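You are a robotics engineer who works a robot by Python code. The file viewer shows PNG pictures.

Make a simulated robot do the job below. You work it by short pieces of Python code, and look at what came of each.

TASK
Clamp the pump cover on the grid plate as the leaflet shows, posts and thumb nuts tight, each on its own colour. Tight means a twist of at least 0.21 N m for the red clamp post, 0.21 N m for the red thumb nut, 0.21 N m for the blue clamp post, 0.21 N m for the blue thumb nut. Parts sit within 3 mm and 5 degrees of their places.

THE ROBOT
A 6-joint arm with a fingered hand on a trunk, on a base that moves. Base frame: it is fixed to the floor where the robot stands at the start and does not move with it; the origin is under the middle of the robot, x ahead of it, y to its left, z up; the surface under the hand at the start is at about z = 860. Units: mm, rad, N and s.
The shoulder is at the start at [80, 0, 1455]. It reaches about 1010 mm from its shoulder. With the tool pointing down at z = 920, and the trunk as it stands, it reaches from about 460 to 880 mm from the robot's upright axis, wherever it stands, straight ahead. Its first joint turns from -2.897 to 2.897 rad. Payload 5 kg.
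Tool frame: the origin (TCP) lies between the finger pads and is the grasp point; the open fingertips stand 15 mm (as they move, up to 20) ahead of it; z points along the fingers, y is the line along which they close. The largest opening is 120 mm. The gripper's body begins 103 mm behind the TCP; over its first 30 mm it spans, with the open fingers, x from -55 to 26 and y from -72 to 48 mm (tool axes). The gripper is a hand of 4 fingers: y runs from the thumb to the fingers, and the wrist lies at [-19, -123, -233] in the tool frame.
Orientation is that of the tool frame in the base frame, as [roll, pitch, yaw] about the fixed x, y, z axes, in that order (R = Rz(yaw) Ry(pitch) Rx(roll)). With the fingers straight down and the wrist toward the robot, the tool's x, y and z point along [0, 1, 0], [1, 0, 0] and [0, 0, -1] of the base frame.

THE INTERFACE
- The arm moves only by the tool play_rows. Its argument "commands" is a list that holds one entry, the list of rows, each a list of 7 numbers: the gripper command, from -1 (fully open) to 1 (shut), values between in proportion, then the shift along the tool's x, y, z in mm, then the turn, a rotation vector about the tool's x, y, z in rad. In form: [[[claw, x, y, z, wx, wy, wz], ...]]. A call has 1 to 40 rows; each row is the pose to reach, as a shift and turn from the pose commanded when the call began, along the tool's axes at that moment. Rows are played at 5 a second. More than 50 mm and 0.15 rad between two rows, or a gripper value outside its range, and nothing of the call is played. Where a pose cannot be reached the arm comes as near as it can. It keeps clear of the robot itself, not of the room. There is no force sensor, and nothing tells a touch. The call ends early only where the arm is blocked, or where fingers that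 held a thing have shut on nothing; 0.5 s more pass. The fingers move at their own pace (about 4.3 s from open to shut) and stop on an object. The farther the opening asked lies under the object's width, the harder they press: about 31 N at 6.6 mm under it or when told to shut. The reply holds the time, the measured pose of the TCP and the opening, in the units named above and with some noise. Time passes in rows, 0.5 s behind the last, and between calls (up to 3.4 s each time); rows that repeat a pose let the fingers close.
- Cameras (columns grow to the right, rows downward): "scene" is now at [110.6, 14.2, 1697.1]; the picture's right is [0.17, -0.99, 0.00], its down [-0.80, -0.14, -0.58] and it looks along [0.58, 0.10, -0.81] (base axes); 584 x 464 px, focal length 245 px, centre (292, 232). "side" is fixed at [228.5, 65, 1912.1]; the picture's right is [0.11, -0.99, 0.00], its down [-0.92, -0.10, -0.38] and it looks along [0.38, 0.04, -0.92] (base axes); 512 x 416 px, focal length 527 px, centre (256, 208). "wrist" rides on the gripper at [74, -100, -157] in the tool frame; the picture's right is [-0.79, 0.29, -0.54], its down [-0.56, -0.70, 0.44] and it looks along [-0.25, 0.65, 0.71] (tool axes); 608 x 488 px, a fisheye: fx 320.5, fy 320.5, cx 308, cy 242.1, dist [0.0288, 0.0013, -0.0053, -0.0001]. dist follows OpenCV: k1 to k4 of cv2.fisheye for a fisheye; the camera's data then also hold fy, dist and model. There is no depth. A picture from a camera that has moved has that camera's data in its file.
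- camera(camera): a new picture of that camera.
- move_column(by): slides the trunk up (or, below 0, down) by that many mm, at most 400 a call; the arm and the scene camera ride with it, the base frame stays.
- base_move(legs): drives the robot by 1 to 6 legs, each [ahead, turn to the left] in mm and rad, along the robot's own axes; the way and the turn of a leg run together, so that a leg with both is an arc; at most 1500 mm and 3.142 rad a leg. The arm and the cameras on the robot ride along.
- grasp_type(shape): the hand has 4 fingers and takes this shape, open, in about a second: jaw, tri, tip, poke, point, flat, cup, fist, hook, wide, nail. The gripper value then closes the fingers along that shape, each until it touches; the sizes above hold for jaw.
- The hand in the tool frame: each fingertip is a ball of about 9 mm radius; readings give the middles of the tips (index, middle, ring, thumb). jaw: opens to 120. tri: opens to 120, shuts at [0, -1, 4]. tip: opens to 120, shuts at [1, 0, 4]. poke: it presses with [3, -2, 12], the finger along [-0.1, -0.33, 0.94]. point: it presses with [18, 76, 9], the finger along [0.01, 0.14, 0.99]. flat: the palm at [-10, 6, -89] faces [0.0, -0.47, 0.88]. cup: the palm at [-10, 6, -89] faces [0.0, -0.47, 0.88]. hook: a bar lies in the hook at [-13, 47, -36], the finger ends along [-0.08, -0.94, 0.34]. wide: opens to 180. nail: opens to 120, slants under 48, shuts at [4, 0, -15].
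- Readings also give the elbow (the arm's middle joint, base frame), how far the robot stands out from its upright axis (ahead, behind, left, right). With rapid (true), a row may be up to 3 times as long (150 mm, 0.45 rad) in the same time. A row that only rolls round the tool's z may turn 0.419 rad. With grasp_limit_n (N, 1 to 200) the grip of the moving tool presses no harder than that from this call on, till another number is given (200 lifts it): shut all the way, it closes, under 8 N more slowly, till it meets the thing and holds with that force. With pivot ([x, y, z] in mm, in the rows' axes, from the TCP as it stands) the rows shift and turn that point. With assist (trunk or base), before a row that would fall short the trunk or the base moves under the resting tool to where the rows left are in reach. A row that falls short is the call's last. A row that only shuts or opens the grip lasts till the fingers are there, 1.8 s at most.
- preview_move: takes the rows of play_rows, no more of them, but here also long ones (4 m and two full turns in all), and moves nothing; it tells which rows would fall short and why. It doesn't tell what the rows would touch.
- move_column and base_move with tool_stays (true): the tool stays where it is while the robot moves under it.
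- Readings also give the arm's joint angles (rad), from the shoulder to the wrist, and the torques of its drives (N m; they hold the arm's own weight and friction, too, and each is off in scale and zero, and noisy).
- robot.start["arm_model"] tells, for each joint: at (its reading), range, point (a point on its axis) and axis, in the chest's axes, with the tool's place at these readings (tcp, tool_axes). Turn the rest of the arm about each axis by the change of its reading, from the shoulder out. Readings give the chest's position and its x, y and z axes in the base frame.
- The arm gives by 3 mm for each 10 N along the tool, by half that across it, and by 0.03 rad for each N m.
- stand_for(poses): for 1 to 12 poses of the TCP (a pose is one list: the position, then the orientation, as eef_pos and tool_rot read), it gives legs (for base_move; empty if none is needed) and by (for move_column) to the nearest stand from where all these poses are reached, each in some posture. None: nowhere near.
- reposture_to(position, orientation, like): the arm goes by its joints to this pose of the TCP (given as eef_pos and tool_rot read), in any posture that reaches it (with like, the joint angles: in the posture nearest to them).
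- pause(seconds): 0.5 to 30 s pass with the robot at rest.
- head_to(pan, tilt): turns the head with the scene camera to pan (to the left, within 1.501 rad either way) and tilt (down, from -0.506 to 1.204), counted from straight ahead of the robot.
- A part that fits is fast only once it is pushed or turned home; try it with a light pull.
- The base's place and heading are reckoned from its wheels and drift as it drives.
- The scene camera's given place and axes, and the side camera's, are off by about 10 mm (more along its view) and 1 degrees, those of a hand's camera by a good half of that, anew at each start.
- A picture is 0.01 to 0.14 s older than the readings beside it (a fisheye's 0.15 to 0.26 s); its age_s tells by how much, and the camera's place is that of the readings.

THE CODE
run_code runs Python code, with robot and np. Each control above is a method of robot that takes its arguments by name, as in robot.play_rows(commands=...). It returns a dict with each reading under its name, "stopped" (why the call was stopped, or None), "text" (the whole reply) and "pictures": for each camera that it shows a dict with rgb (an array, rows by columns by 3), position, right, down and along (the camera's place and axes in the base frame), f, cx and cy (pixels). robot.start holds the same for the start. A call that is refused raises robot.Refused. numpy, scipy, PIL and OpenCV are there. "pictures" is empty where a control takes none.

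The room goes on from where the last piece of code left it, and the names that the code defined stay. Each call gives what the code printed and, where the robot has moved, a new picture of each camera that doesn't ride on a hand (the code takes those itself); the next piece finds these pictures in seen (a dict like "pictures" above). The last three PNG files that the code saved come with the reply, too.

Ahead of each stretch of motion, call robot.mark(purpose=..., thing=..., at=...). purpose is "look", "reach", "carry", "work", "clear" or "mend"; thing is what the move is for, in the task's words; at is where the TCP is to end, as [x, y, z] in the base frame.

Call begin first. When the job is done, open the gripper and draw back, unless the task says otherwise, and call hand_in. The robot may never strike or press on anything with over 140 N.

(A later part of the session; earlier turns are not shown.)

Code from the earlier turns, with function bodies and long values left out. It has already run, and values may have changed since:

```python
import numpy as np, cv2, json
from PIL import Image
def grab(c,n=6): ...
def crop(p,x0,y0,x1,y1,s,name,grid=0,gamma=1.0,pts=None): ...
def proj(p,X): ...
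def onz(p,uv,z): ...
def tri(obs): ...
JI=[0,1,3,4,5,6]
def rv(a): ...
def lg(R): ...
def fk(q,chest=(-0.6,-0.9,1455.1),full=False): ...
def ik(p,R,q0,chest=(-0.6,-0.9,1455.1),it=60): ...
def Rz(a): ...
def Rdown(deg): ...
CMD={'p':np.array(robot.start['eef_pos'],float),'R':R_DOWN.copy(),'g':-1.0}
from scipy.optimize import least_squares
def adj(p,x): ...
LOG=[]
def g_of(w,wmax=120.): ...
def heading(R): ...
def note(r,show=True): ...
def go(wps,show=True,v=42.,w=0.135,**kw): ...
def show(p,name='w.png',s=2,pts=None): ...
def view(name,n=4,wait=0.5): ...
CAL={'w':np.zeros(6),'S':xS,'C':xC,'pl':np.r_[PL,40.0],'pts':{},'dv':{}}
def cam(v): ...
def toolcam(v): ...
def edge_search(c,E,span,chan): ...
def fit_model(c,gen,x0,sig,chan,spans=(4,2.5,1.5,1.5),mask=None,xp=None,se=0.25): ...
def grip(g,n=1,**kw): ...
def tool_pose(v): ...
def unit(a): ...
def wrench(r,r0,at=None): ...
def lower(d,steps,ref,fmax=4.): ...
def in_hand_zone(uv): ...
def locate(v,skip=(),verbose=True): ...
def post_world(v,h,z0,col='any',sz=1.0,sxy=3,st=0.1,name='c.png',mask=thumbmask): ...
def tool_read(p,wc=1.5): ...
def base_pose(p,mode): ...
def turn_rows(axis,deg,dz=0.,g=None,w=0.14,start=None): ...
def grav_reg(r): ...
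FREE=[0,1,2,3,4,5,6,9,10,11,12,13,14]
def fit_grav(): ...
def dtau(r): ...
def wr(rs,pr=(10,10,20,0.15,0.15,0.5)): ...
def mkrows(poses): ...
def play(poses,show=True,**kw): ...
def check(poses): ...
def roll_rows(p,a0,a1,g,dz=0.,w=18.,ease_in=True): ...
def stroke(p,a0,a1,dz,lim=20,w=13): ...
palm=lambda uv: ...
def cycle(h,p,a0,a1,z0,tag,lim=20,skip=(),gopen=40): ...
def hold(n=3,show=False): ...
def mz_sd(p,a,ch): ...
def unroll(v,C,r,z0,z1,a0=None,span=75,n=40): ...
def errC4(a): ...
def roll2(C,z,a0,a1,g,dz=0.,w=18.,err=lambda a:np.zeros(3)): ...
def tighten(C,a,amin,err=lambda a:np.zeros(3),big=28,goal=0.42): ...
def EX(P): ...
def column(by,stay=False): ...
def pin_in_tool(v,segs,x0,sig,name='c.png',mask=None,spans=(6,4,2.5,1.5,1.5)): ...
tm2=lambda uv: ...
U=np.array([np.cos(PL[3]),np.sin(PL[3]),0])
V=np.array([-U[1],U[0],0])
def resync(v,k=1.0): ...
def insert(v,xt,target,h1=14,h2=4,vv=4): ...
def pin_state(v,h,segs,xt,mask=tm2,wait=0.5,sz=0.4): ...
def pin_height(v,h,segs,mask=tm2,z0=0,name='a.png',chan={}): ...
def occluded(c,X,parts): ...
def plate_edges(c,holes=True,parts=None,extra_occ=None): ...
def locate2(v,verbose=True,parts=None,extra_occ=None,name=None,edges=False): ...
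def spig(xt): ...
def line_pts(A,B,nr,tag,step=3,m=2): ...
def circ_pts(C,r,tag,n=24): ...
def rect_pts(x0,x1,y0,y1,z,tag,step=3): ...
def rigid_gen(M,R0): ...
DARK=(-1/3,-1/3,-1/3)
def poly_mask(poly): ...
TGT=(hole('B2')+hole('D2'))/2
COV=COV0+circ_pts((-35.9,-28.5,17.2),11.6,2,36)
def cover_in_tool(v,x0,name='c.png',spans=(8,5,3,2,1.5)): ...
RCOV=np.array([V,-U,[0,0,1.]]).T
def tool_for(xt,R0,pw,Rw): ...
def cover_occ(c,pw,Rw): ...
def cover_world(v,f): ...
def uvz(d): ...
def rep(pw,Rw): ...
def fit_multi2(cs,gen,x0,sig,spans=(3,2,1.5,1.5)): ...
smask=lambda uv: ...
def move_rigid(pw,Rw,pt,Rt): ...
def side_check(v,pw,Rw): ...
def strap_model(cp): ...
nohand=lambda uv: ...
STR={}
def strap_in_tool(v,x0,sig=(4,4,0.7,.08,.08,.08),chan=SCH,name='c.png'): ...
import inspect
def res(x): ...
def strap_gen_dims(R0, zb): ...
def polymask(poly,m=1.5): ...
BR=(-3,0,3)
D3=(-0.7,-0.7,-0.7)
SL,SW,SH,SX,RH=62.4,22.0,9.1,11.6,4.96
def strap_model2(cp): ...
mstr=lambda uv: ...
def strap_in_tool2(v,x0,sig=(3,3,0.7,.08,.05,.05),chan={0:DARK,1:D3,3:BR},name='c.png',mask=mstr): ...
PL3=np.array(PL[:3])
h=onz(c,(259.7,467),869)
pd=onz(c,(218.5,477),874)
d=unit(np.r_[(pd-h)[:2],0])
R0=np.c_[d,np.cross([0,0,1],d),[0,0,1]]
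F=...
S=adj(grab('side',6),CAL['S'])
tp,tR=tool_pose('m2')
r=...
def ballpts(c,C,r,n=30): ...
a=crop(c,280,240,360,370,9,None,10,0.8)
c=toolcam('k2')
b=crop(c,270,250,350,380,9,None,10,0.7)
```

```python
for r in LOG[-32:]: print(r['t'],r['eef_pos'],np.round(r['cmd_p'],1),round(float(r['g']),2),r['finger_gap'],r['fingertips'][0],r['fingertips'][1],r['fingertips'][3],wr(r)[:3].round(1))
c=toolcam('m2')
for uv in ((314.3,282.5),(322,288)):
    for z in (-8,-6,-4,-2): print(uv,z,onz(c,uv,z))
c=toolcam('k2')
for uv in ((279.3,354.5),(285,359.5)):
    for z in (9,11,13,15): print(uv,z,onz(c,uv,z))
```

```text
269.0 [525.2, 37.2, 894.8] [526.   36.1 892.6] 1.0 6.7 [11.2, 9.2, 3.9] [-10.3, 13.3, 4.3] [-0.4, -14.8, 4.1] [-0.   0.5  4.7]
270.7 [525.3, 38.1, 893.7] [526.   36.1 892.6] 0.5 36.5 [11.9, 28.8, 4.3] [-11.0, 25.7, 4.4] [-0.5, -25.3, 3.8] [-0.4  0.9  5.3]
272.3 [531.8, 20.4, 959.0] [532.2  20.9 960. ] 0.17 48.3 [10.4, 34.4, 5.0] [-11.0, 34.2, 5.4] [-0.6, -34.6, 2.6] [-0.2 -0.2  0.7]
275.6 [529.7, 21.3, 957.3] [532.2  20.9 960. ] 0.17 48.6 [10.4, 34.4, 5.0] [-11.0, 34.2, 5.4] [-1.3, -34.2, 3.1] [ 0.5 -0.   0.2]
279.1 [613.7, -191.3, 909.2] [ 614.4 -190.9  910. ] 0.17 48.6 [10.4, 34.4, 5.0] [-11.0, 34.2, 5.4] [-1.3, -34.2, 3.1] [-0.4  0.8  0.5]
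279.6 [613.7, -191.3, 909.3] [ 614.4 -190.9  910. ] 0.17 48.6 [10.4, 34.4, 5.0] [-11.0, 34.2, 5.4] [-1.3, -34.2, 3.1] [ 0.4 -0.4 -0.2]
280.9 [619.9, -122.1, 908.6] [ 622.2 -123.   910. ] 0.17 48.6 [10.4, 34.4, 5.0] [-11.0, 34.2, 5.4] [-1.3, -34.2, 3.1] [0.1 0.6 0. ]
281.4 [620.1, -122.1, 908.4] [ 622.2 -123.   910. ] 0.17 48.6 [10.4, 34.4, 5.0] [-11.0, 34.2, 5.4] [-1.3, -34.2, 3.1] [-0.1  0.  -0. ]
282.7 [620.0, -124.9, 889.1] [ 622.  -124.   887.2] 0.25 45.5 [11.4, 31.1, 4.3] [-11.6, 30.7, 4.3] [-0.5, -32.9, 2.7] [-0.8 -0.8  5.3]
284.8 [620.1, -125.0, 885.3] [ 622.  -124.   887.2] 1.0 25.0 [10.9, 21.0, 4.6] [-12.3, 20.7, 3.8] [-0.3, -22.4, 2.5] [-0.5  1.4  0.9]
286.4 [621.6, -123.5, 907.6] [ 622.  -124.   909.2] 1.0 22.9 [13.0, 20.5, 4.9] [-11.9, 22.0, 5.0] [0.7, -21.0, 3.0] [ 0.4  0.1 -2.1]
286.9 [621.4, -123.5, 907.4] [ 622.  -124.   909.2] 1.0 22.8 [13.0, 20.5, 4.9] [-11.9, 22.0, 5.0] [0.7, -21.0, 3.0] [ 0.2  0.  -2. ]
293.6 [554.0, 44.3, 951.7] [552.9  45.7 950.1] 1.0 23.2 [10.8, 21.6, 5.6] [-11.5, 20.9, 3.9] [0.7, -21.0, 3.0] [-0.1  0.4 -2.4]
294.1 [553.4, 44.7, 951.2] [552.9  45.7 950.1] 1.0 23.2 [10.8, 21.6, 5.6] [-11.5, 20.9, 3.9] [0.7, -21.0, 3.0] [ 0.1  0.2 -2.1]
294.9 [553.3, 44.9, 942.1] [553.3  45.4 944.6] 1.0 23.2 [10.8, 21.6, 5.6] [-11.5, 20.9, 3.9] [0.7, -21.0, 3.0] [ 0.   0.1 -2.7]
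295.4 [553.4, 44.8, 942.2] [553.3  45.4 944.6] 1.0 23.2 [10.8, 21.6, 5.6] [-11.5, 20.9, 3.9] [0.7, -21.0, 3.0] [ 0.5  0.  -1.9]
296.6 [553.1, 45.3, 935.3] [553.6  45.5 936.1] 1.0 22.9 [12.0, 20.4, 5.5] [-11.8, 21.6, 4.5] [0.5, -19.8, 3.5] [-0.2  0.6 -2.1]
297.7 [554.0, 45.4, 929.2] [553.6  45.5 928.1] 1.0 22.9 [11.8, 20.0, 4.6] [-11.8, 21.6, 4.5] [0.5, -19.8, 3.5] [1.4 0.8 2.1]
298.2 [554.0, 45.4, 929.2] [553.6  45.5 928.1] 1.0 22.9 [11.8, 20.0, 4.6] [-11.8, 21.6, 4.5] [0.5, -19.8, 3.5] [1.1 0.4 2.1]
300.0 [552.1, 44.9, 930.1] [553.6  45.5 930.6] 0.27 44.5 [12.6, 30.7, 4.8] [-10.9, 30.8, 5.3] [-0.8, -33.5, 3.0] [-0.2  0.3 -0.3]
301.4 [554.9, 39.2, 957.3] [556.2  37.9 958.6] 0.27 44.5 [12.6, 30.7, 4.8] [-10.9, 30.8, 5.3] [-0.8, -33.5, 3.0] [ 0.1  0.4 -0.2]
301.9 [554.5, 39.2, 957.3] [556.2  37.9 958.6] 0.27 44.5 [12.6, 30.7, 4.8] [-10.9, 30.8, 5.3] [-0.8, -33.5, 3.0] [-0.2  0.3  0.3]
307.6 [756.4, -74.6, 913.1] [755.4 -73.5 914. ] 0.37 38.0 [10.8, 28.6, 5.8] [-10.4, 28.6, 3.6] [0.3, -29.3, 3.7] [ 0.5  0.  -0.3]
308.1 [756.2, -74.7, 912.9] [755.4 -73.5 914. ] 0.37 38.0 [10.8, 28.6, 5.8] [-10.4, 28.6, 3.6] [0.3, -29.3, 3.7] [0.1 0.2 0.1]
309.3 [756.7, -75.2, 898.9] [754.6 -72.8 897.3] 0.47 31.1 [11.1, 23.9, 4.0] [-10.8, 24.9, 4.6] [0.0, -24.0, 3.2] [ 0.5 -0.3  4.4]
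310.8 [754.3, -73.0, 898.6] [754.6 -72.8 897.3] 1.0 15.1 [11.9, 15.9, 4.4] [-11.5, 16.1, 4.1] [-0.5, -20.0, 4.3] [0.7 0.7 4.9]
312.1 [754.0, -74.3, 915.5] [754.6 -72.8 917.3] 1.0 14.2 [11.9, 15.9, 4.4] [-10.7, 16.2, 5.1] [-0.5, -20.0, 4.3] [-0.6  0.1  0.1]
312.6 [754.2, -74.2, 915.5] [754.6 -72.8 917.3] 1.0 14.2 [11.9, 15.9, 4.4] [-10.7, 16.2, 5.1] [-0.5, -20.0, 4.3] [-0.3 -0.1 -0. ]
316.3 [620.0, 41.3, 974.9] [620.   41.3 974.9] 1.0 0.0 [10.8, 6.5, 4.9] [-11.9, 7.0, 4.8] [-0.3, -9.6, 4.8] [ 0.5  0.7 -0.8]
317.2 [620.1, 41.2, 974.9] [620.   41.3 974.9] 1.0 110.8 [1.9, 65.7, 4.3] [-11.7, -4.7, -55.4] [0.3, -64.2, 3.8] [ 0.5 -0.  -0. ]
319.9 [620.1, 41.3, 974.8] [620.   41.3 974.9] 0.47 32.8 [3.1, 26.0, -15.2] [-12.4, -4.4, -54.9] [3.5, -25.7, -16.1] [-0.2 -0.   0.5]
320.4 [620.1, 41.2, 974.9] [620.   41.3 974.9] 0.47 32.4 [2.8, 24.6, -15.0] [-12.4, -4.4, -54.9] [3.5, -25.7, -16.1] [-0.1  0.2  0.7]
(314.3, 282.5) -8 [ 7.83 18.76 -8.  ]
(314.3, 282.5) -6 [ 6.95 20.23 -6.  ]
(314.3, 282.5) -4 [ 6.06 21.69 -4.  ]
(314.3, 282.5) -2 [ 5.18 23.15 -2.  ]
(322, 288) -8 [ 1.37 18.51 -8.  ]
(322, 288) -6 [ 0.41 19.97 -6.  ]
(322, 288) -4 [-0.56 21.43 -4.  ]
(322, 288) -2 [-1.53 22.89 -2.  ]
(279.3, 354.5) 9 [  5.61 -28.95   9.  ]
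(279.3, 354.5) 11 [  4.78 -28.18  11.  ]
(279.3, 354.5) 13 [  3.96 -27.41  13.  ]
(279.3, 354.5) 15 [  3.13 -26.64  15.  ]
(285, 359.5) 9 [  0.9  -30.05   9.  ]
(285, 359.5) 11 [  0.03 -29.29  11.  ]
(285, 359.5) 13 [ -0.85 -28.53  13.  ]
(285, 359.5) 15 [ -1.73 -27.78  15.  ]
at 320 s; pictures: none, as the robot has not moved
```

```python
PN=np.array([3.2,0,-15.5])
def Rlean(h,th): return Rdown(h)@rv(np.array([0,np.radians(th),0]))
def pn(p,h,th=0):
    R=Rlean(h,th); return np.array(p,float)-R@PN,R
def W(u,v,z): return np.r_[(PL3+u*U+v*V)[:2],z]
c=cam('m2')
h=onz(c,(259,471.5),869); pd=onz(c,(216.5,480),874); d=unit(np.r_[(pd-h)[:2],0]); R0=np.c_[d,np.cross([0,0,1],d),[0,0,1]]
F=fit_model(c,rigid_gen(strap_model2,R0),np.r_[h,0,0,0],[3,3,5,.005,.005,.1],{0:DARK,1:D3,3:BR},mask=lambda uv:uv[:,1]<485)
Rw=rv(F['x'][3:])@R0; print(F['x'],F['med'],F['n'],np.degrees(np.arctan2(Rw[1,0],Rw[0,0]))); STR['d1']=(F['x'][:3],Rw)
t=toolcam('m2')
def onx(c,uv,x):
    a=onz(c,uv,0)-c['position']; return c['position']+a*(x-c['position'][0])/a[0]
print('mid DIP',onx(t,(352,296),-3),'thumb IP',onx(t,(286,381),16),onx(t,(286,381),20),'thumb MP',onx(t,(335,383),20))
S=adj(grab('side',2),CAL['S']); print('table edge',uvz(onz(S,(190,357),861)-PL3),uvz(onz(S,(450,302),861)-PL3),'rack',uvz(onz(S,(437,168),883)-PL3))
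q0=np.array(LOG[-1]['joint angles'])
seq=[pn([582,-66,900],77),pn([582,-66,870],77),pn(W(-45,-133,885),45,8),pn(W(-45,-133,877),18.5,17),pn(W(-45,-117,878),18.5,-10),pn(W(-45,-117,878),18.5,-33),pn(W(-45,-130,895),18.5,0),pn(W(-45,-150,904),18.5,30),pn(W(-45,-175,904),18.5,55),pn(W(-45,-208,875),18.5,38),pn(W(-45,-195,872),18.5,0)]
for ch in (1518,1450,1400,1350):
    q=q0.copy(); print('chest',ch)
    for p,R in seq:
        q,ok=ik(p,R,q,(0,0,ch),200); P_=fk(q,(0,0,ch),True)[3]
        print('  ',ok,q[JI].round(2),'elbow',P_[2].round(0),'wrist',P_[4].round(0))
```

```text
[598.98 -70.19 867.43  -0.01  -0.    -0.03] 0.2725828143787997 152 166.46383066092227
mid DIP [ -3.     3.   -38.52] thumb IP [ 16.   -55.7  -34.84] [ 20.   -58.33 -43.32] thumb MP [ 20.   -62.69 -79.09]
table edge [-139.85  192.23  -17.07] [-151.16 -342.84  -17.07] rack [ 134.21 -413.89    4.93]
chest 1518
   True [ 0.37  0.39  1.17  0.64 -1.65 -1.68] elbow [ 259.  -69. 1157.] wrist [ 576. -191. 1117.]
   True [ 0.37  0.41  1.06  0.64 -1.57 -1.74] elbow [ 264.  -71. 1160.] wrist [ 576. -191. 1087.]
   True [ 0.43  0.16  1.45  0.65 -1.5  -1.18] elbow [ 174.  -43. 1122.] wrist [ 484. -185. 1097.]
   True [ 0.46  0.07  1.51  0.66 -1.31 -0.77] elbow [ 139.  -30. 1115.] wrist [ 444. -181. 1078.]
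   True [ 0.21 -0.11  1.76  0.22 -1.01 -0.65] elbow [  72.    1. 1109.] wrist [ 407.  -70. 1096.]
   True [-0.03 -0.19  1.76 -0.35 -0.79 -0.34] elbow [  40.   -1. 1111.] wrist [ 380.    9. 1073.]
   True [ 0.33 -0.04  1.74  0.41 -1.18 -0.71] elbow [ 100.   -7. 1110.] wrist [ 423. -119. 1112.]
   True [ 0.56  0.18  1.38  0.8  -1.48 -0.74] elbow [ 175.  -59. 1125.] wrist [ 463. -238. 1081.]
   True [ 0.66  0.48  0.71  1.04 -1.6  -0.85] elbow [ 254. -136. 1174.] wrist [ 491. -321. 1010.]
   True [ 0.66  0.41  0.89  0.89 -1.47 -0.93] elbow [ 238. -122. 1161.] wrist [ 489. -315. 1032.]
   True [ 0.46  0.06  1.55  0.48 -1.17 -0.87] elbow [ 138.  -29. 1114.] wrist [ 444. -180. 1089.]
chest 1450
   True [ 0.37  0.39  1.38  0.66 -1.81 -1.56] elbow [ 258.  -69. 1089.] wrist [ 576. -191. 1117.]
   True [ 0.37  0.39  1.3   0.65 -1.74 -1.61] elbow [ 257.  -68. 1088.] wrist [ 576. -191. 1087.]
   True [ 0.43  0.16  1.64  0.65 -1.66 -1.06] elbow [ 175.  -44. 1055.] wrist [ 484. -185. 1097.]
   True [ 0.46  0.07  1.71  0.63 -1.47 -0.65] elbow [ 139.  -29. 1046.] wrist [ 444. -181. 1078.]
   True [ 0.21 -0.1   1.95  0.2  -1.21 -0.6 ] elbow [  77.    1. 1041.] wrist [ 407.  -70. 1096.]
   True [-0.03 -0.19  1.96 -0.3  -0.98 -0.43] elbow [  39.   -1. 1043.] wrist [ 380.    9. 1073.]
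   True [ 0.33 -0.03  1.92  0.38 -1.37 -0.63] elbow [ 107.   -9. 1042.] wrist [ 423. -119. 1112.]
   True [ 0.56  0.18  1.58  0.8  -1.62 -0.6 ] elbow [ 173.  -58. 1056.] wrist [ 463. -238. 1081.]
   True [ 0.66  0.38  1.08  1.06 -1.73 -0.61] elbow [ 228. -116. 1087.] wrist [ 491. -321. 1010.]
   True [ 0.66  0.35  1.19  0.89 -1.62 -0.74] elbow [ 221. -108. 1082.] wrist [ 489. -315. 1032.]
   True [ 0.46  0.07  1.74  0.45 -1.34 -0.78] elbow [ 140.  -30. 1047.] wrist [ 444. -180. 1089.]
chest 1400
   True [ 0.37  0.41  1.49  0.69 -1.92 -1.47] elbow [ 265.  -71. 1042.] wrist [ 576. -191. 1117.]
   True [ 0.37  0.4   1.43  0.67 -1.86 -1.53] elbow [ 260.  -69. 1040.] wrist [ 576. -191. 1087.]
   True [ 0.43  0.19  1.76  0.66 -1.77 -0.97] elbow [ 184.  -48. 1007.] wrist [ 484. -185. 1097.]
   True [ 0.46  0.09  1.84  0.63 -1.59 -0.56] elbow [146. -33. 998.] wrist [ 444. -181. 1078.]
   True [ 0.21 -0.07  2.07  0.19 -1.36 -0.57] elbow [ 88.  -2. 991.] wrist [ 407.  -70. 1096.]
   True [-0.03 -0.17  2.09 -0.27 -1.13 -0.47] elbow [ 48.  -1. 992.] wrist [ 380.    9. 1073.]
   True [ 0.33  0.01  2.03  0.38 -1.51 -0.58] elbow [120. -14. 993.] wrist [ 423. -119. 1112.]
   True [ 0.56  0.19  1.7   0.81 -1.72 -0.5 ] elbow [ 179.  -62. 1008.] wrist [ 463. -238. 1081.]
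   True [ 0.66  0.36  1.26  1.09 -1.81 -0.47] elbow [ 222. -111. 1033.] wrist [ 491. -321. 1010.]
   True [ 0.66  0.34  1.35  0.9  -1.72 -0.62] elbow [ 218. -106. 1030.] wrist [ 489. -315. 1032.]
   True [ 0.46  0.09  1.86  0.44 -1.47 -0.72] elbow [148. -34. 998.] wrist [ 444. -180. 1089.]
chest 1350
   False [ 0.37  0.45  1.59  0.72 -2.01 -1.38] elbow [ 277.  -76. 1000.] wrist [ 576. -191. 1117.]
   True [ 0.37  0.42  1.53  0.7  -1.96 -1.44] elbow [269. -73. 995.] wrist [ 576. -191. 1087.]
   True [ 0.43  0.23  1.86  0.68 -1.88 -0.88] elbow [198. -54. 962.] wrist [ 484. -185. 1097.]
   True [ 0.46  0.12  1.94  0.64 -1.7  -0.48] elbow [159. -40. 951.] wrist [ 444. -181. 1078.]
   True [ 0.21 -0.02  2.18  0.19 -1.51 -0.54] elbow [108.  -6. 942.] wrist [ 407.  -70. 1096.]
   True [-0.03 -0.13  2.21 -0.26 -1.28 -0.52] elbow [ 64.  -1. 941.] wrist [ 380.    9. 1073.]
   True [ 0.33  0.06  2.13  0.38 -1.65 -0.52] elbow [140. -21. 946.] wrist [ 423. -119. 1112.]
   True [ 0.56  0.23  1.81  0.83 -1.82 -0.39] elbow [190. -69. 962.] wrist [ 463. -238. 1081.]
   True [ 0.66  0.36  1.4   1.13 -1.87 -0.33] elbow [ 222. -111.  983.] wrist [ 491. -321. 1010.]
   True [ 0.66  0.35  1.48  0.92 -1.81 -0.51] elbow [ 221. -109.  982.] wrist [ 489. -315. 1032.]
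   True [ 0.46  0.13  1.96  0.44 -1.6  -0.66] elbow [163. -41. 952.] wrist [ 444. -180. 1089.]
at 320 s; pictures: none, as the robot has not moved
```

```python
hp,Rw=STR['d1']; hp=np.array([598.5,-69.8,869]); dS=Rw[:,0]*[1,1,0]; dS=unit(dS); HD=np.degrees(np.arctan2(dS[1],dS[0]))-90
tS=np.array([np.cos(np.radians(HD)),np.sin(np.radians(HD)),0])
G=hp+16*dS-1*tS
p1,R1=pn(np.r_[G[:2],893],HD)
robot.mark(purpose='mend',thing='clamp strap',at=[float(p1[0]),float(p1[1]),854.0])
r=go([(p1+[5,12,35],HD-5,g_of(29)),(p1,R1,None,20)]); FREE.append(len(LOG)-1)
view('m3'); print(LOG[-1]['fingertips'])
locate2('m3',extra_occ=cover_occ(cam('m3'),TGT+[0,0,35],RCOV),name='w.png'); c=cam('m3')
X=np.array([e[0] for e in strap_model2(Rw.T@(c['position']-hp))])[::3]
crop(c,230,230,380,380,8,'a.png',10,0.6,pts=proj(c,hp+X@Rw.T)); print(tool_pose('m3')[0]-CMD['p'])
```

```text
t=322.3 pos=[586.  -67.2 877. ] err=[ 0.18  0.58 -0.5 ] head=76.5 rerr(mrad)=[ 3.49 -0.84  0.66] gap=28.8 tau=[-1.49 14.66 10.33  1.54  0.09 -0.07] chest=[-0.0, 0.1, 1517.9] stop=None
t=322.8 pos=[586.  -67.1 877.1] err=[ 0.18  0.68 -0.4 ] head=76.5 rerr(mrad)=[ 1.55 -0.37  0.66] gap=28.8 tau=[-0.69 14.59 10.39  1.61 -0.04 -0.01] chest=[-0.0, -0.0, 1517.9] stop=None
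[[3.5, 23.6, -15.2], [-12.4, -4.4, -54.9], [-32.5, -8.4, -66.5], [3.4, -24.7, -16.1]]
m3 dv [ 0.12  0.42 -0.09] [-0.02  0.55  1.24] 97 med 0.37
[ 0.16  0.4  -0.43]
at 323 s; pictures: scene, side, w.png, a.png
```

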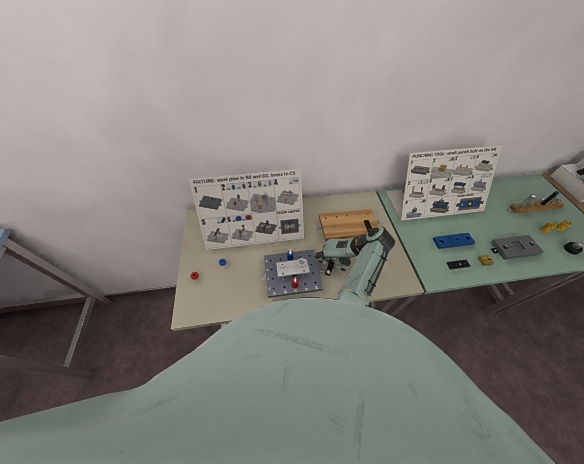

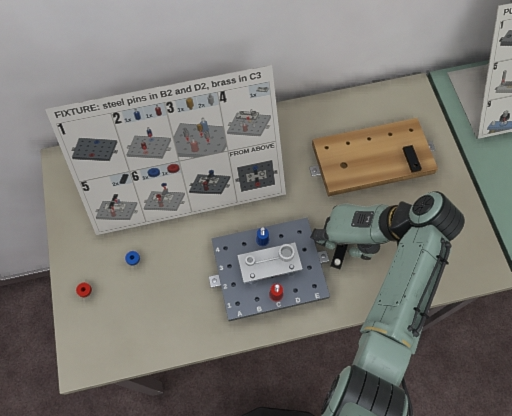

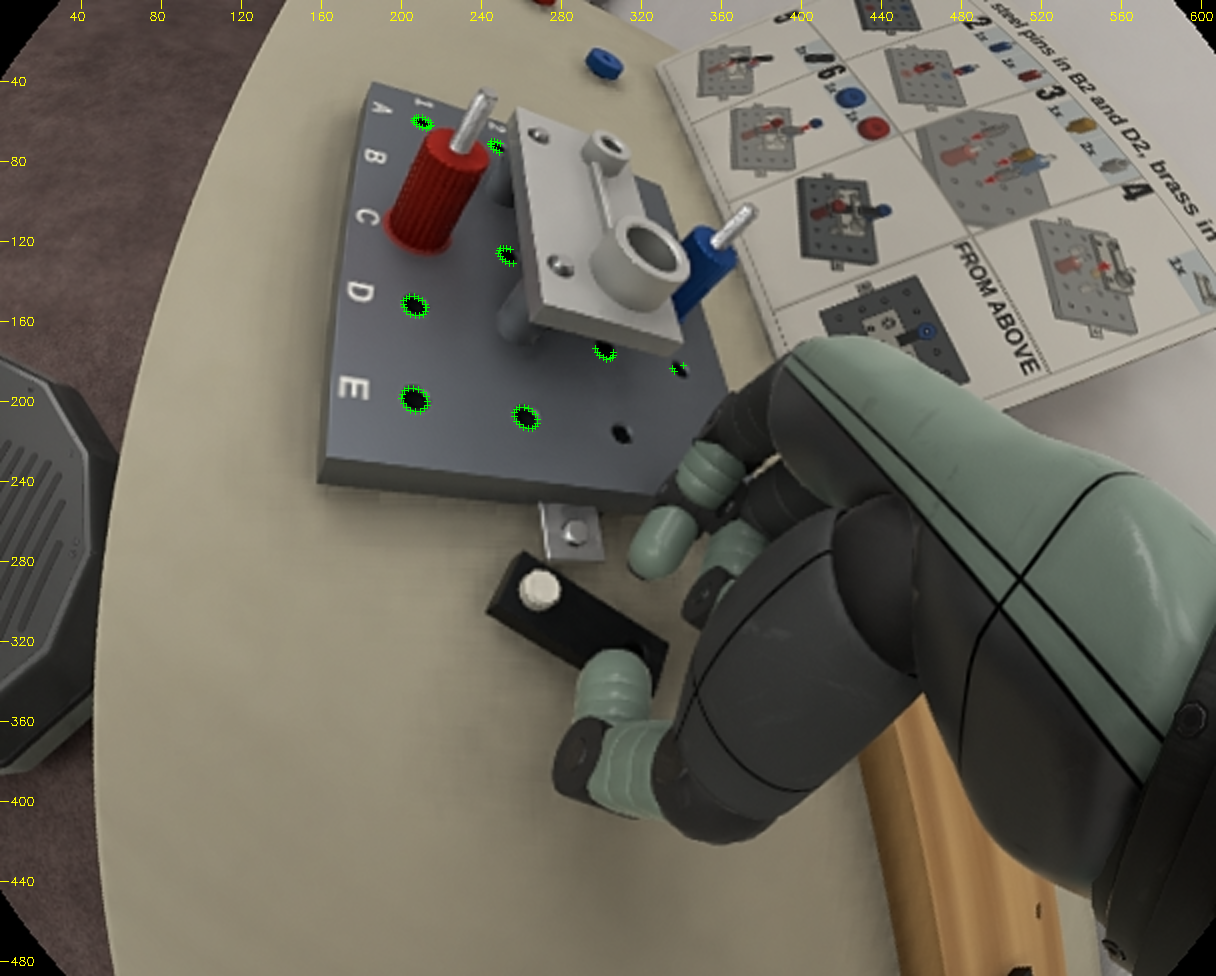

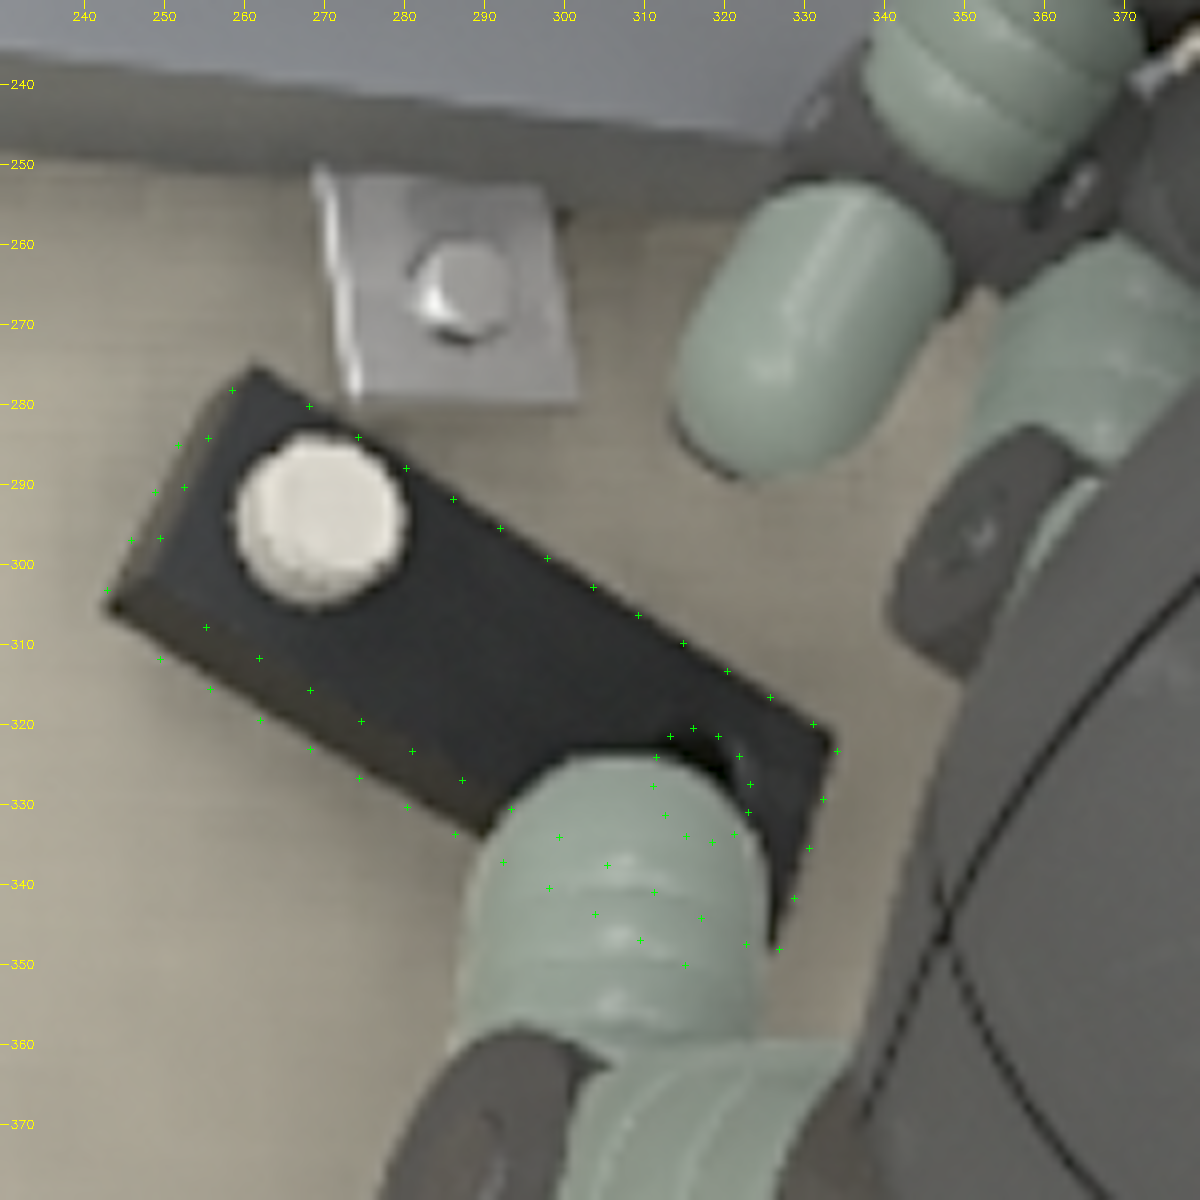

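```python
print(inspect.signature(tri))
c2,c3=cam('m2'),cam('m3')
def strap_gen_dims2(R0):
    def gen(x,cp):
        R=Rz(x[2])@R0; cl=R.T@(cp-np.array([x[0],x[1],x[8]+x[5]]))
        def build(x):
            global SL,SW,SH,SX,RH
            keep=SL,SW,SH,SX,RH; SL,SW,SH,SX,RH=x[3:8]
            try: M=strap_model2(cl)
            finally: SL,SW,SH,SX,RH=keep
            R=Rz(x[2])@R0; o=np.array([x[0],x[1],x[8]+x[5]])
            return [(o+R@e[0],R@e[1],R@e[2],e[3]) for e in M]
        return build(x),(lambda X,x1,y:np.array([e[0] for e in build(y)]))
    return gen
mth=polymask([(284,380),(286,345),(290,333),(298,324),(310,322),(320,327),(326,340),(328,380)],1.5)
gen=strap_gen_dims2(np.c_[dS,np.cross([0,0,1],dS),[0,0,1]])
x=np.array([598.3,-69.6,0,62,22,9,11.3,4.9,860.5]); xp=x.copy(); sig=np.array([3,3,.05,2,2,2,2,1,3])
chs={0:DARK,1:D3,3:BR}
for sp in (3,2,1.5):
    dat=[]
    for c,mk in ((c2,lambda uv:uv[:,1]<485),(c3,mth)):
        E,mv=gen(x,c['position']); uv,N,rs,st=edge_search(c,E,sp,chs); ok=~np.isnan(rs)&mk(uv); dat.append((c,mv,ok,uv+N*np.nan_to_num(rs)[:,None],N))
    s=least_squares(lambda y:np.concatenate([((proj(d[0],d[1](None,None,y))-d[3])*d[4]).sum(1)[d[2]]/0.3 for d in dat]+[(y-xp)/sig]),x,x_scale=sig,loss='soft_l1'); x=s.x
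print(x,np.median(np.abs(s.fun))*.3)
crop(c2,190,420,290,488,11,'a.png',10,0.6)
print('plate side',[uvz(onz(c3,uv,z)-PL3) for uv,z in (((240,236.7),878.07),((240,249.7),860.5),((310,245),878.07),((310,256),860.5))])
```

```text
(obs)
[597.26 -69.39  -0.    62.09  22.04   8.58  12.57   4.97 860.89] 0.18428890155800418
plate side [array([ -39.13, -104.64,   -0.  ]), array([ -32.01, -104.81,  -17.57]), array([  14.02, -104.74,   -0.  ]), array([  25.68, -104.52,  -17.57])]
at 323 s; pictures: a.png
```

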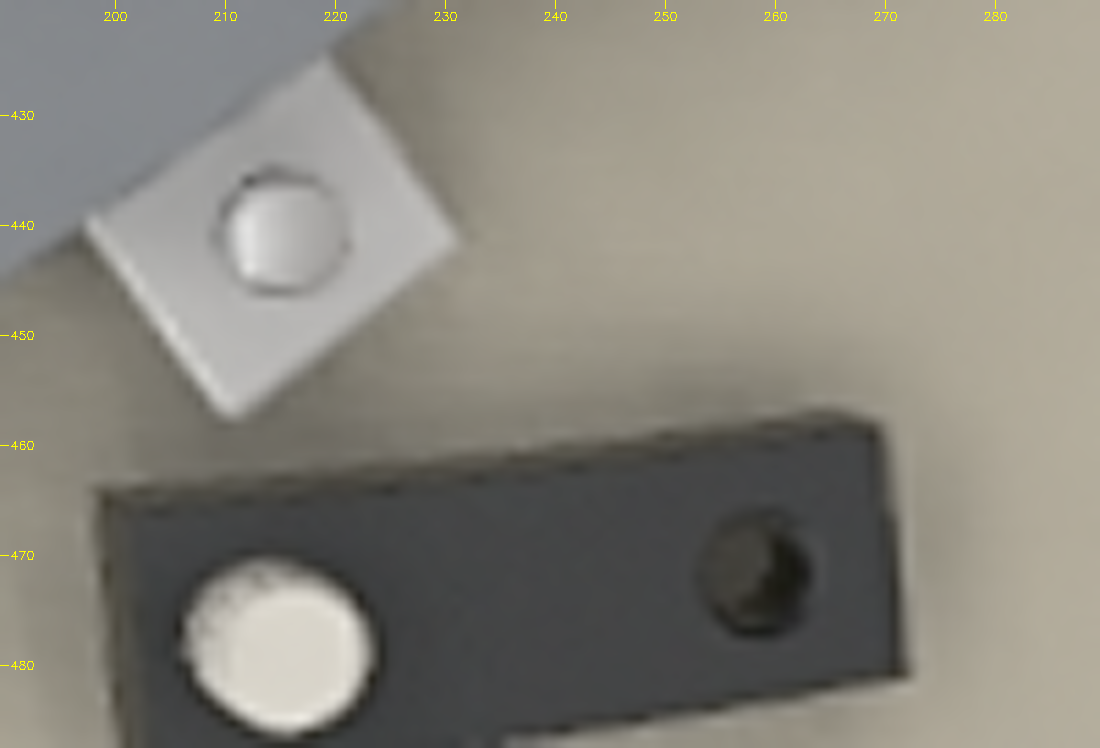

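```python
SL,SW,SH,SX,RH=62.1,22.0,8.6,12.2,4.96
ZT=860.5
p2=np.r_[CMD['p'][:2],853.3]
r=go([(p2+[0,0,5],None,None,10),(p2,None,None,3)]); print(wr(r),r['fingertips'])
if wr(r)[2]<12:
    r=grip(1.0,grasp_limit_n=5); print(wr(r),r['fingertips'])
    view('m4',wait=0); c=toolcam('m4'); crop(c,230,230,380,380,8,'a.png',10,0.6)
```

```text
t=324.2 pos=[586.5 -66.6 855. ] err=[0.68 1.18 1.7 ] head=76.4 rerr(mrad)=[ 3.99 -3.02 -1.34] gap=28.4 tau=[-1.28 12.61  8.36  1.1  -0.32 -0.11] chest=[-0.1, -0.0, 1517.9] stop=None
[ 0.69 -0.73  4.41 -0.   -0.1  -0.15] [[3.3, 22.7, -14.9], [-12.4, -4.4, -54.9], [-32.5, -8.4, -66.5], [3.4, -24.7, -16.1]]
t=325.5 pos=[586.8 -66.8 854.4] err=[0.98 0.98 1.1 ] head=76.2 rerr(mrad)=[ 3.96  1.09 -4.35] gap=17.9 tau=[-0.64 12.95  8.37  1.08 -0.61 -0.06] chest=[-0.1, 0.2, 1517.9] stop=None
[ 1.87  0.04  2.94 -0.07 -0.09 -0.14] [[3.6, 17.2, -14.5], [-11.3, -2.8, -62.1], [-33.0, -8.0, -71.4], [2.7, -19.3, -16.6]]
at 326 s; pictures: scene, side, a.png
```

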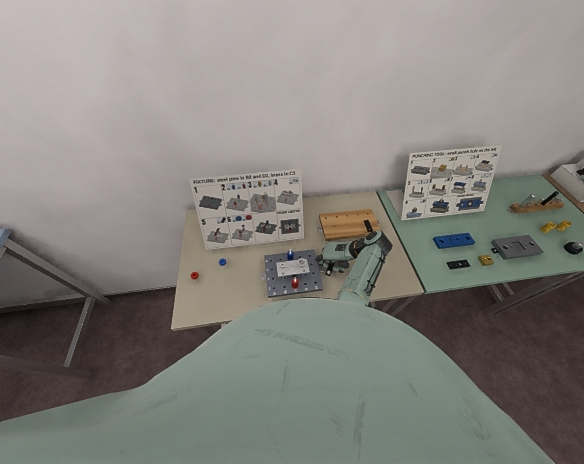

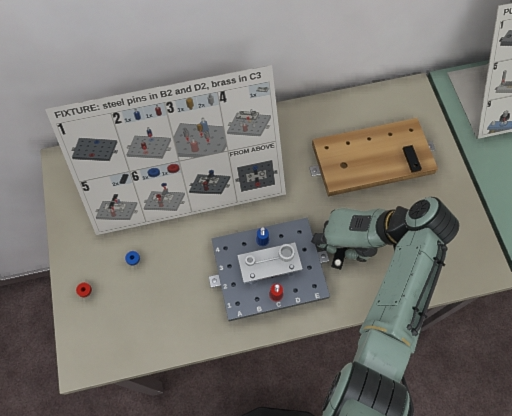

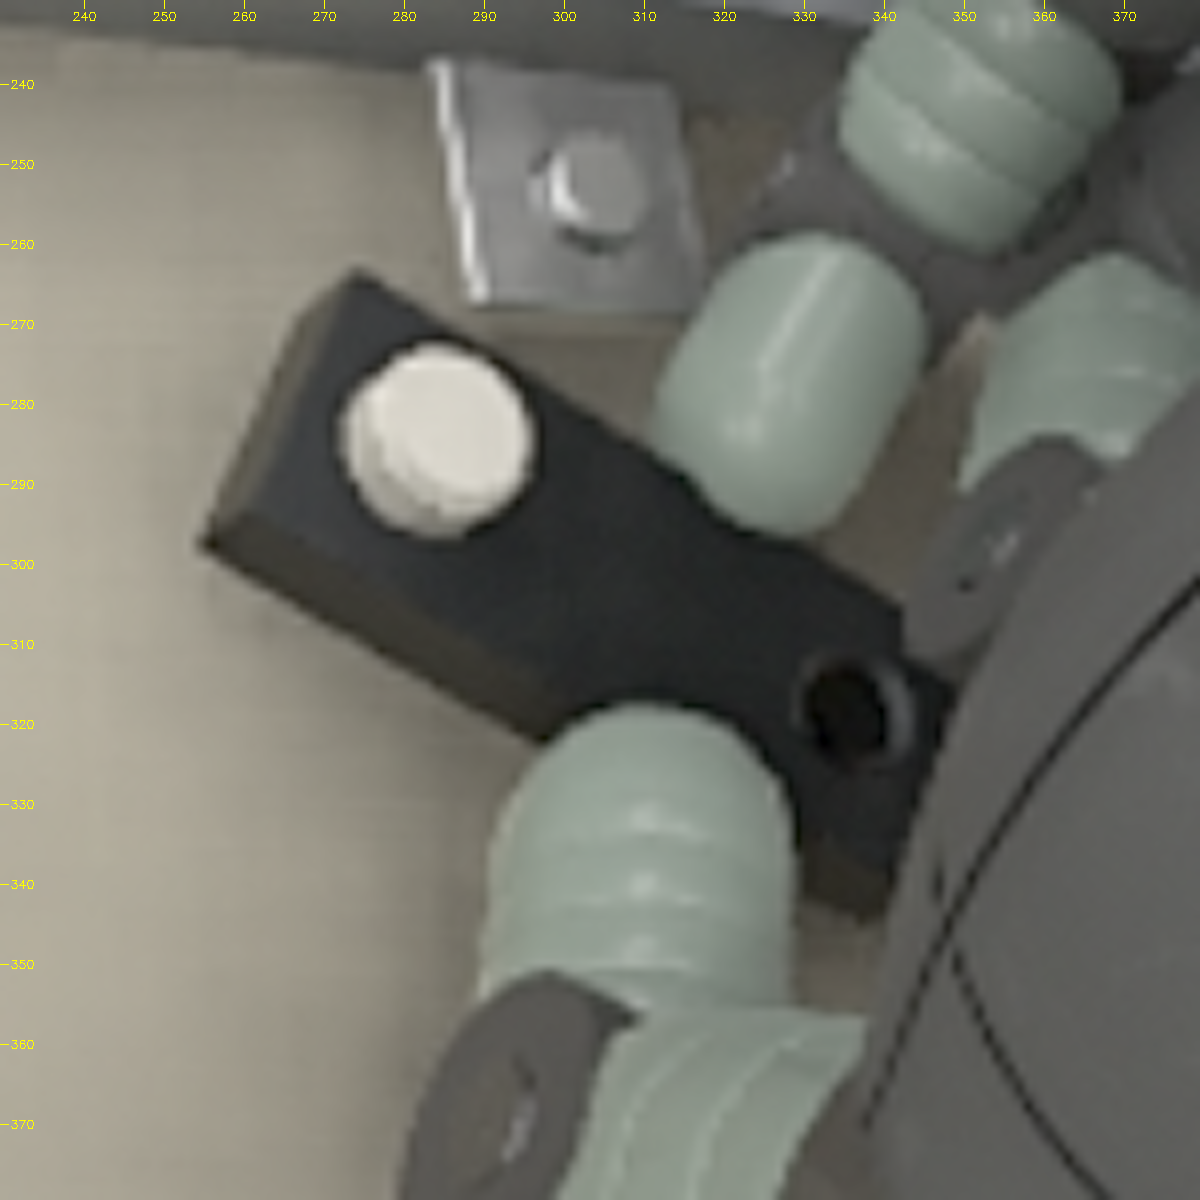

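```python
mn1=polymask([(285,380),(288,345),(293,325),(303,317),(318,317),(327,327),(330,345),(330,380)],1.5); mn2=polymask([(310,282),(317,293),(327,298),(336,292),(346,270),(320,262)],1.5); mn3=polymask([(341,303),(343,312),(349,316),(338,350),(400,350),(400,280),(355,285)],1.5)
mnail=lambda uv: mn1(uv)&mn2(uv)&mn3(uv)
mpad=polymask([(270,280),(280,270),(292,272),(298,285),(290,297),(275,297)],1.5)
f4=strap_in_tool2('m4',[-12.5,-1,-14.7,0,0,0],(3,3,0.5,.02,.02,.05),mask=lambda uv:mnail(uv)&mpad(uv),name=None)
g0=CMD['p']+CMD['R']@PN; u0,v0,_=uvz(g0-PL3); print(u0,v0)
pl_=pn(W(36,-133,878.3),18.54,19)
robot.mark(purpose='mend',thing='clamp strap',at=[float(a) for a in pl_[0]])
r=go([(*pn(W(u0+1,v0,877),HD-3,5),None,8),(*pn(W(u0+12,v0+3,882),HD-22,19),None),(*pn(W(36,-133,882),18.54,19),None)]); print(wr(r),r['fingertips'])
view('m5',wait=0); locate2('m5',extra_occ=cover_occ(cam('m5'),TGT+[0,0,35],RCOV),name='w.png')
f5=strap_in_tool2('m5',f4['x'],(2,2,1,.1,.1,.05),mask=lambda uv:mnail(uv)&mpad(uv))
```

```text
m4 strap in tool [-10.35  -0.96 -16.17] [ 1.26  0.43 -1.84] sd [0.09 0.17 0.26] [0.28 0.26 0.16] 0.17 100 [(0, np.int64(46)), (1, np.int64(25)), (3, np.int64(29))]
-0.05340696612893907 -154.39461985858458
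t=328.2 pos=[609.2 -32.8 866. ] err=[-0.25  0.57 -0.3 ] head=18.4 rerr(mrad)=[ 3.04  1.6  -2.19] gap=17.2 tau=[-0.57 13.15 11.47  1.76  0.78 -0.07] chest=[-0.0, 0.1, 1517.9] stop=None
[ 0.06 -0.3  -0.49 -0.11  0.04  0.01] [[3.6, 17.2, -14.5], [-11.3, -4.1, -66.5], [-33.1, -5.4, -74.8], [3.1, -20.9, -16.0]]
m5 dv [-0.32  0.93 -0.29] [ 1.33 -0.67  0.29] 85 med 0.36
m5 strap in tool [-10.44  -0.08 -13.56] [-0.3   1.53 -4.24] sd [0.13 0.18 0.29] [0.63 0.47 0.26] 0.24 65 [(0, np.int64(44)), (1, np.int64(16)), (3, np.int64(5))]
at 328 s; pictures: scene, side, w.png, c.png
```

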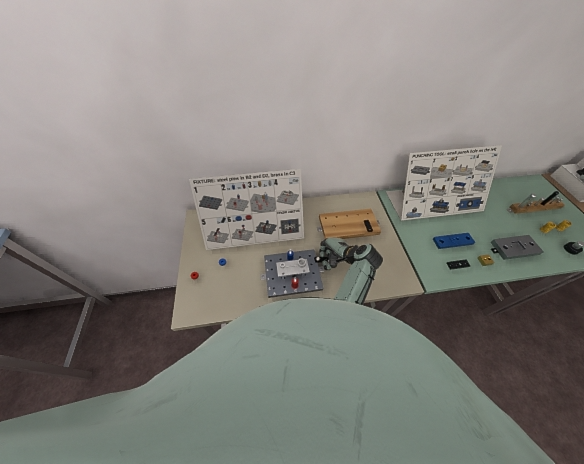

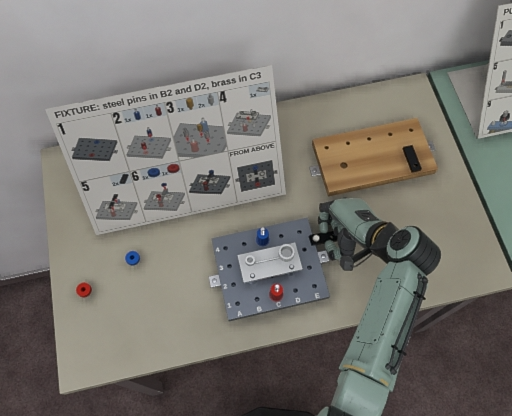

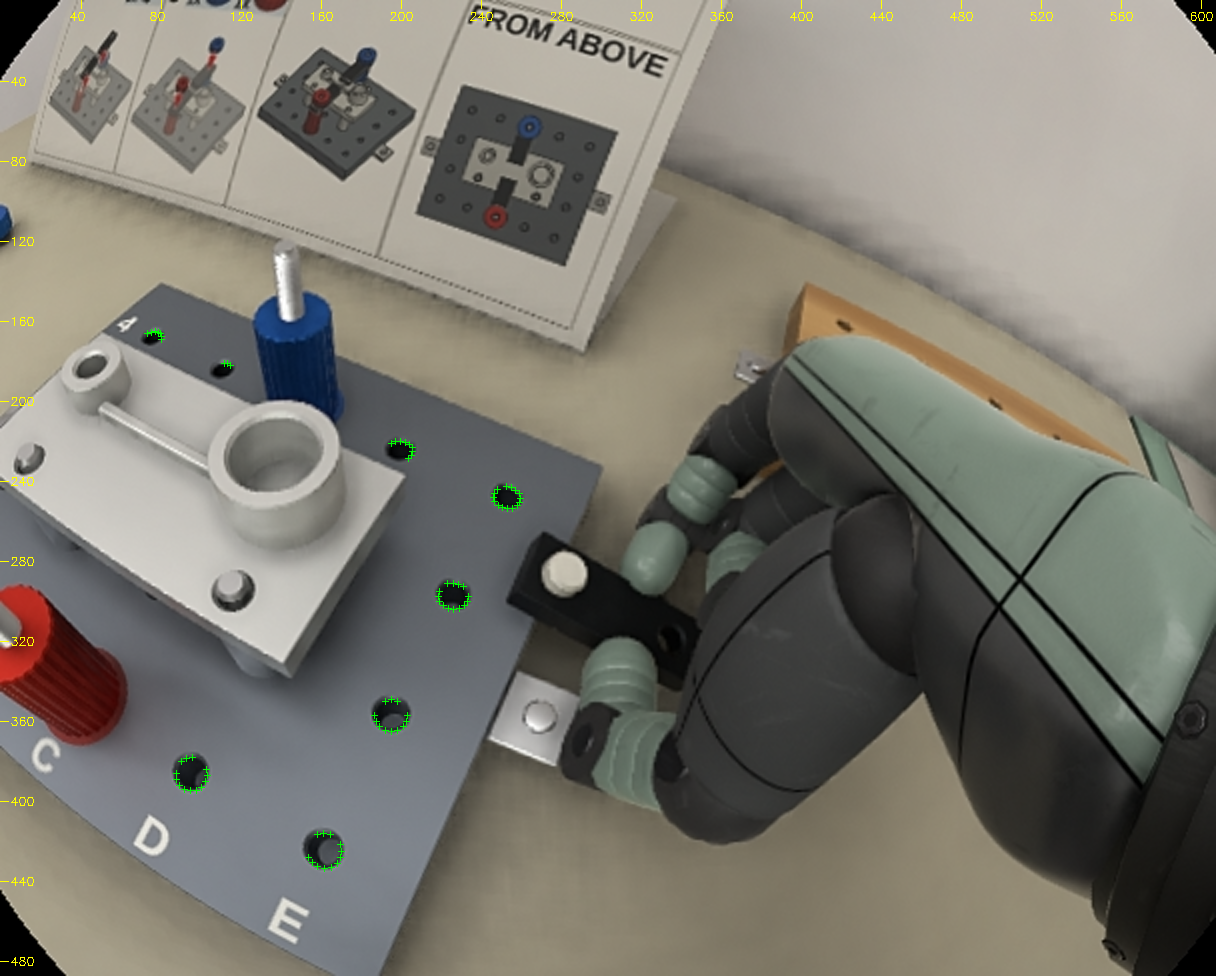

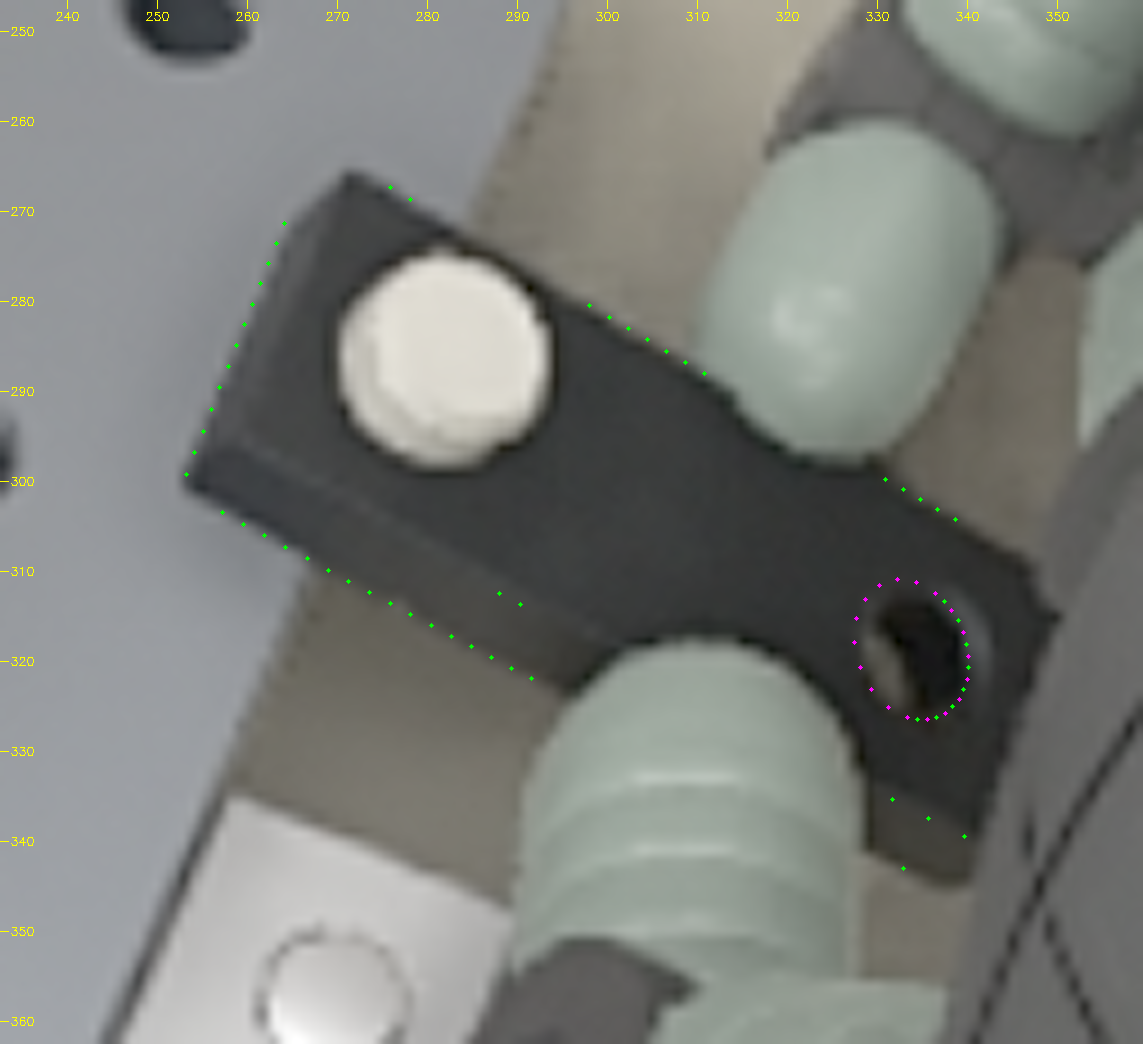

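```python
r=go([(*pn(W(36,-134.8,879),18.54,19),None,3)]); print(wr(r))
r=grip(g_of(32)); print(wr(r),r['fingertips'])
r=go([(*pn(W(36,-116.8,878.6),18.54,-20),None)]); print(wr(r),r['fingertips'])
view('m6'); locate2('m6',extra_occ=cover_occ(cam('m6'),TGT+[0,0,35],RCOV),name='w.png'); c=cam('m6')
al=np.radians(18.8); e=np.cos(al)*V+np.array([0,0,np.sin(al)]); n=np.cross(e,-U); Rw=np.c_[e,-U,n]; hp=W(35.5,-156.2,ZT)+SX*e+SH*n
X=np.array([q[0] for q in strap_model2(Rw.T@(c['position']-hp))])[::3]
crop(c,250,230,400,380,8,'a.png',10,0.55,pts=proj(c,hp+X@Rw.T)); print(n,tool_pose('m6')[0]-CMD['p'])
```

```text
t=329.1 pos=[610.9 -34.  862.6] err=[ 0.88  1.07 -0.7 ] head=18.6 rerr(mrad)=[ 3.69 -0.35  1.1 ] gap=17.3 tau=[-0.29 12.64 11.49  1.63  0.7  -0.1 ] chest=[-0.0, 0.1, 1517.9] stop=None
[ 0.86  0.14 -0.6  -0.09  0.09  0.04]
t=330.6 pos=[610.5 -33.9 862.4] err=[ 0.48  1.17 -0.9 ] head=18.6 rerr(mrad)=[3.03 1.61 0.81] gap=33.0 tau=[-0.52 12.89 11.26  1.61  0.71 -0.09] chest=[-0.0, 0.2, 1517.9] stop=None
[ 0.3  -0.11 -0.07 -0.09  0.02  0.02] [[2.8, 25.9, -15.7], [-12.7, -4.7, -56.5], [-32.9, -8.2, -65.7], [2.7, -25.8, -15.5]]
t=332.5 pos=[608.9 -26.7 864.1] err=[ 1.32  1.1  -1.03] head=18.7 rerr(mrad)=[ 2.09 -2.86  2.85] gap=33.1 tau=[ 0.02  8.93 12.38  0.45  1.84 -0.07] chest=[0.2, 0.3, 1517.9] stop=None
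[ 0.34  1.01  0.13 -0.11  0.14 -0.19] [[2.8, 25.9, -15.7], [-12.7, -4.7, -56.5], [-32.9, -8.2, -65.7], [2.7, -25.8, -15.5]]
t=333.0 pos=[608.6 -26.9 864. ] err=[ 1.02  0.9  -1.13] head=18.7 rerr(mrad)=[ 2.74 -1.65  3.5 ] gap=33.1 tau=[-0.5   9.09 12.09  0.48  1.71 -0.02] chest=[-0.0, 0.2, 1517.9] stop=None
m6 dv [0.32 0.3  0.09] [-0.16  0.02 -0.06] 31 med 0.31
[ 0.1  -0.31  0.95] [ 0.96  0.29 -0.24]
at 333 s; pictures: scene, side, w.png, a.png
```

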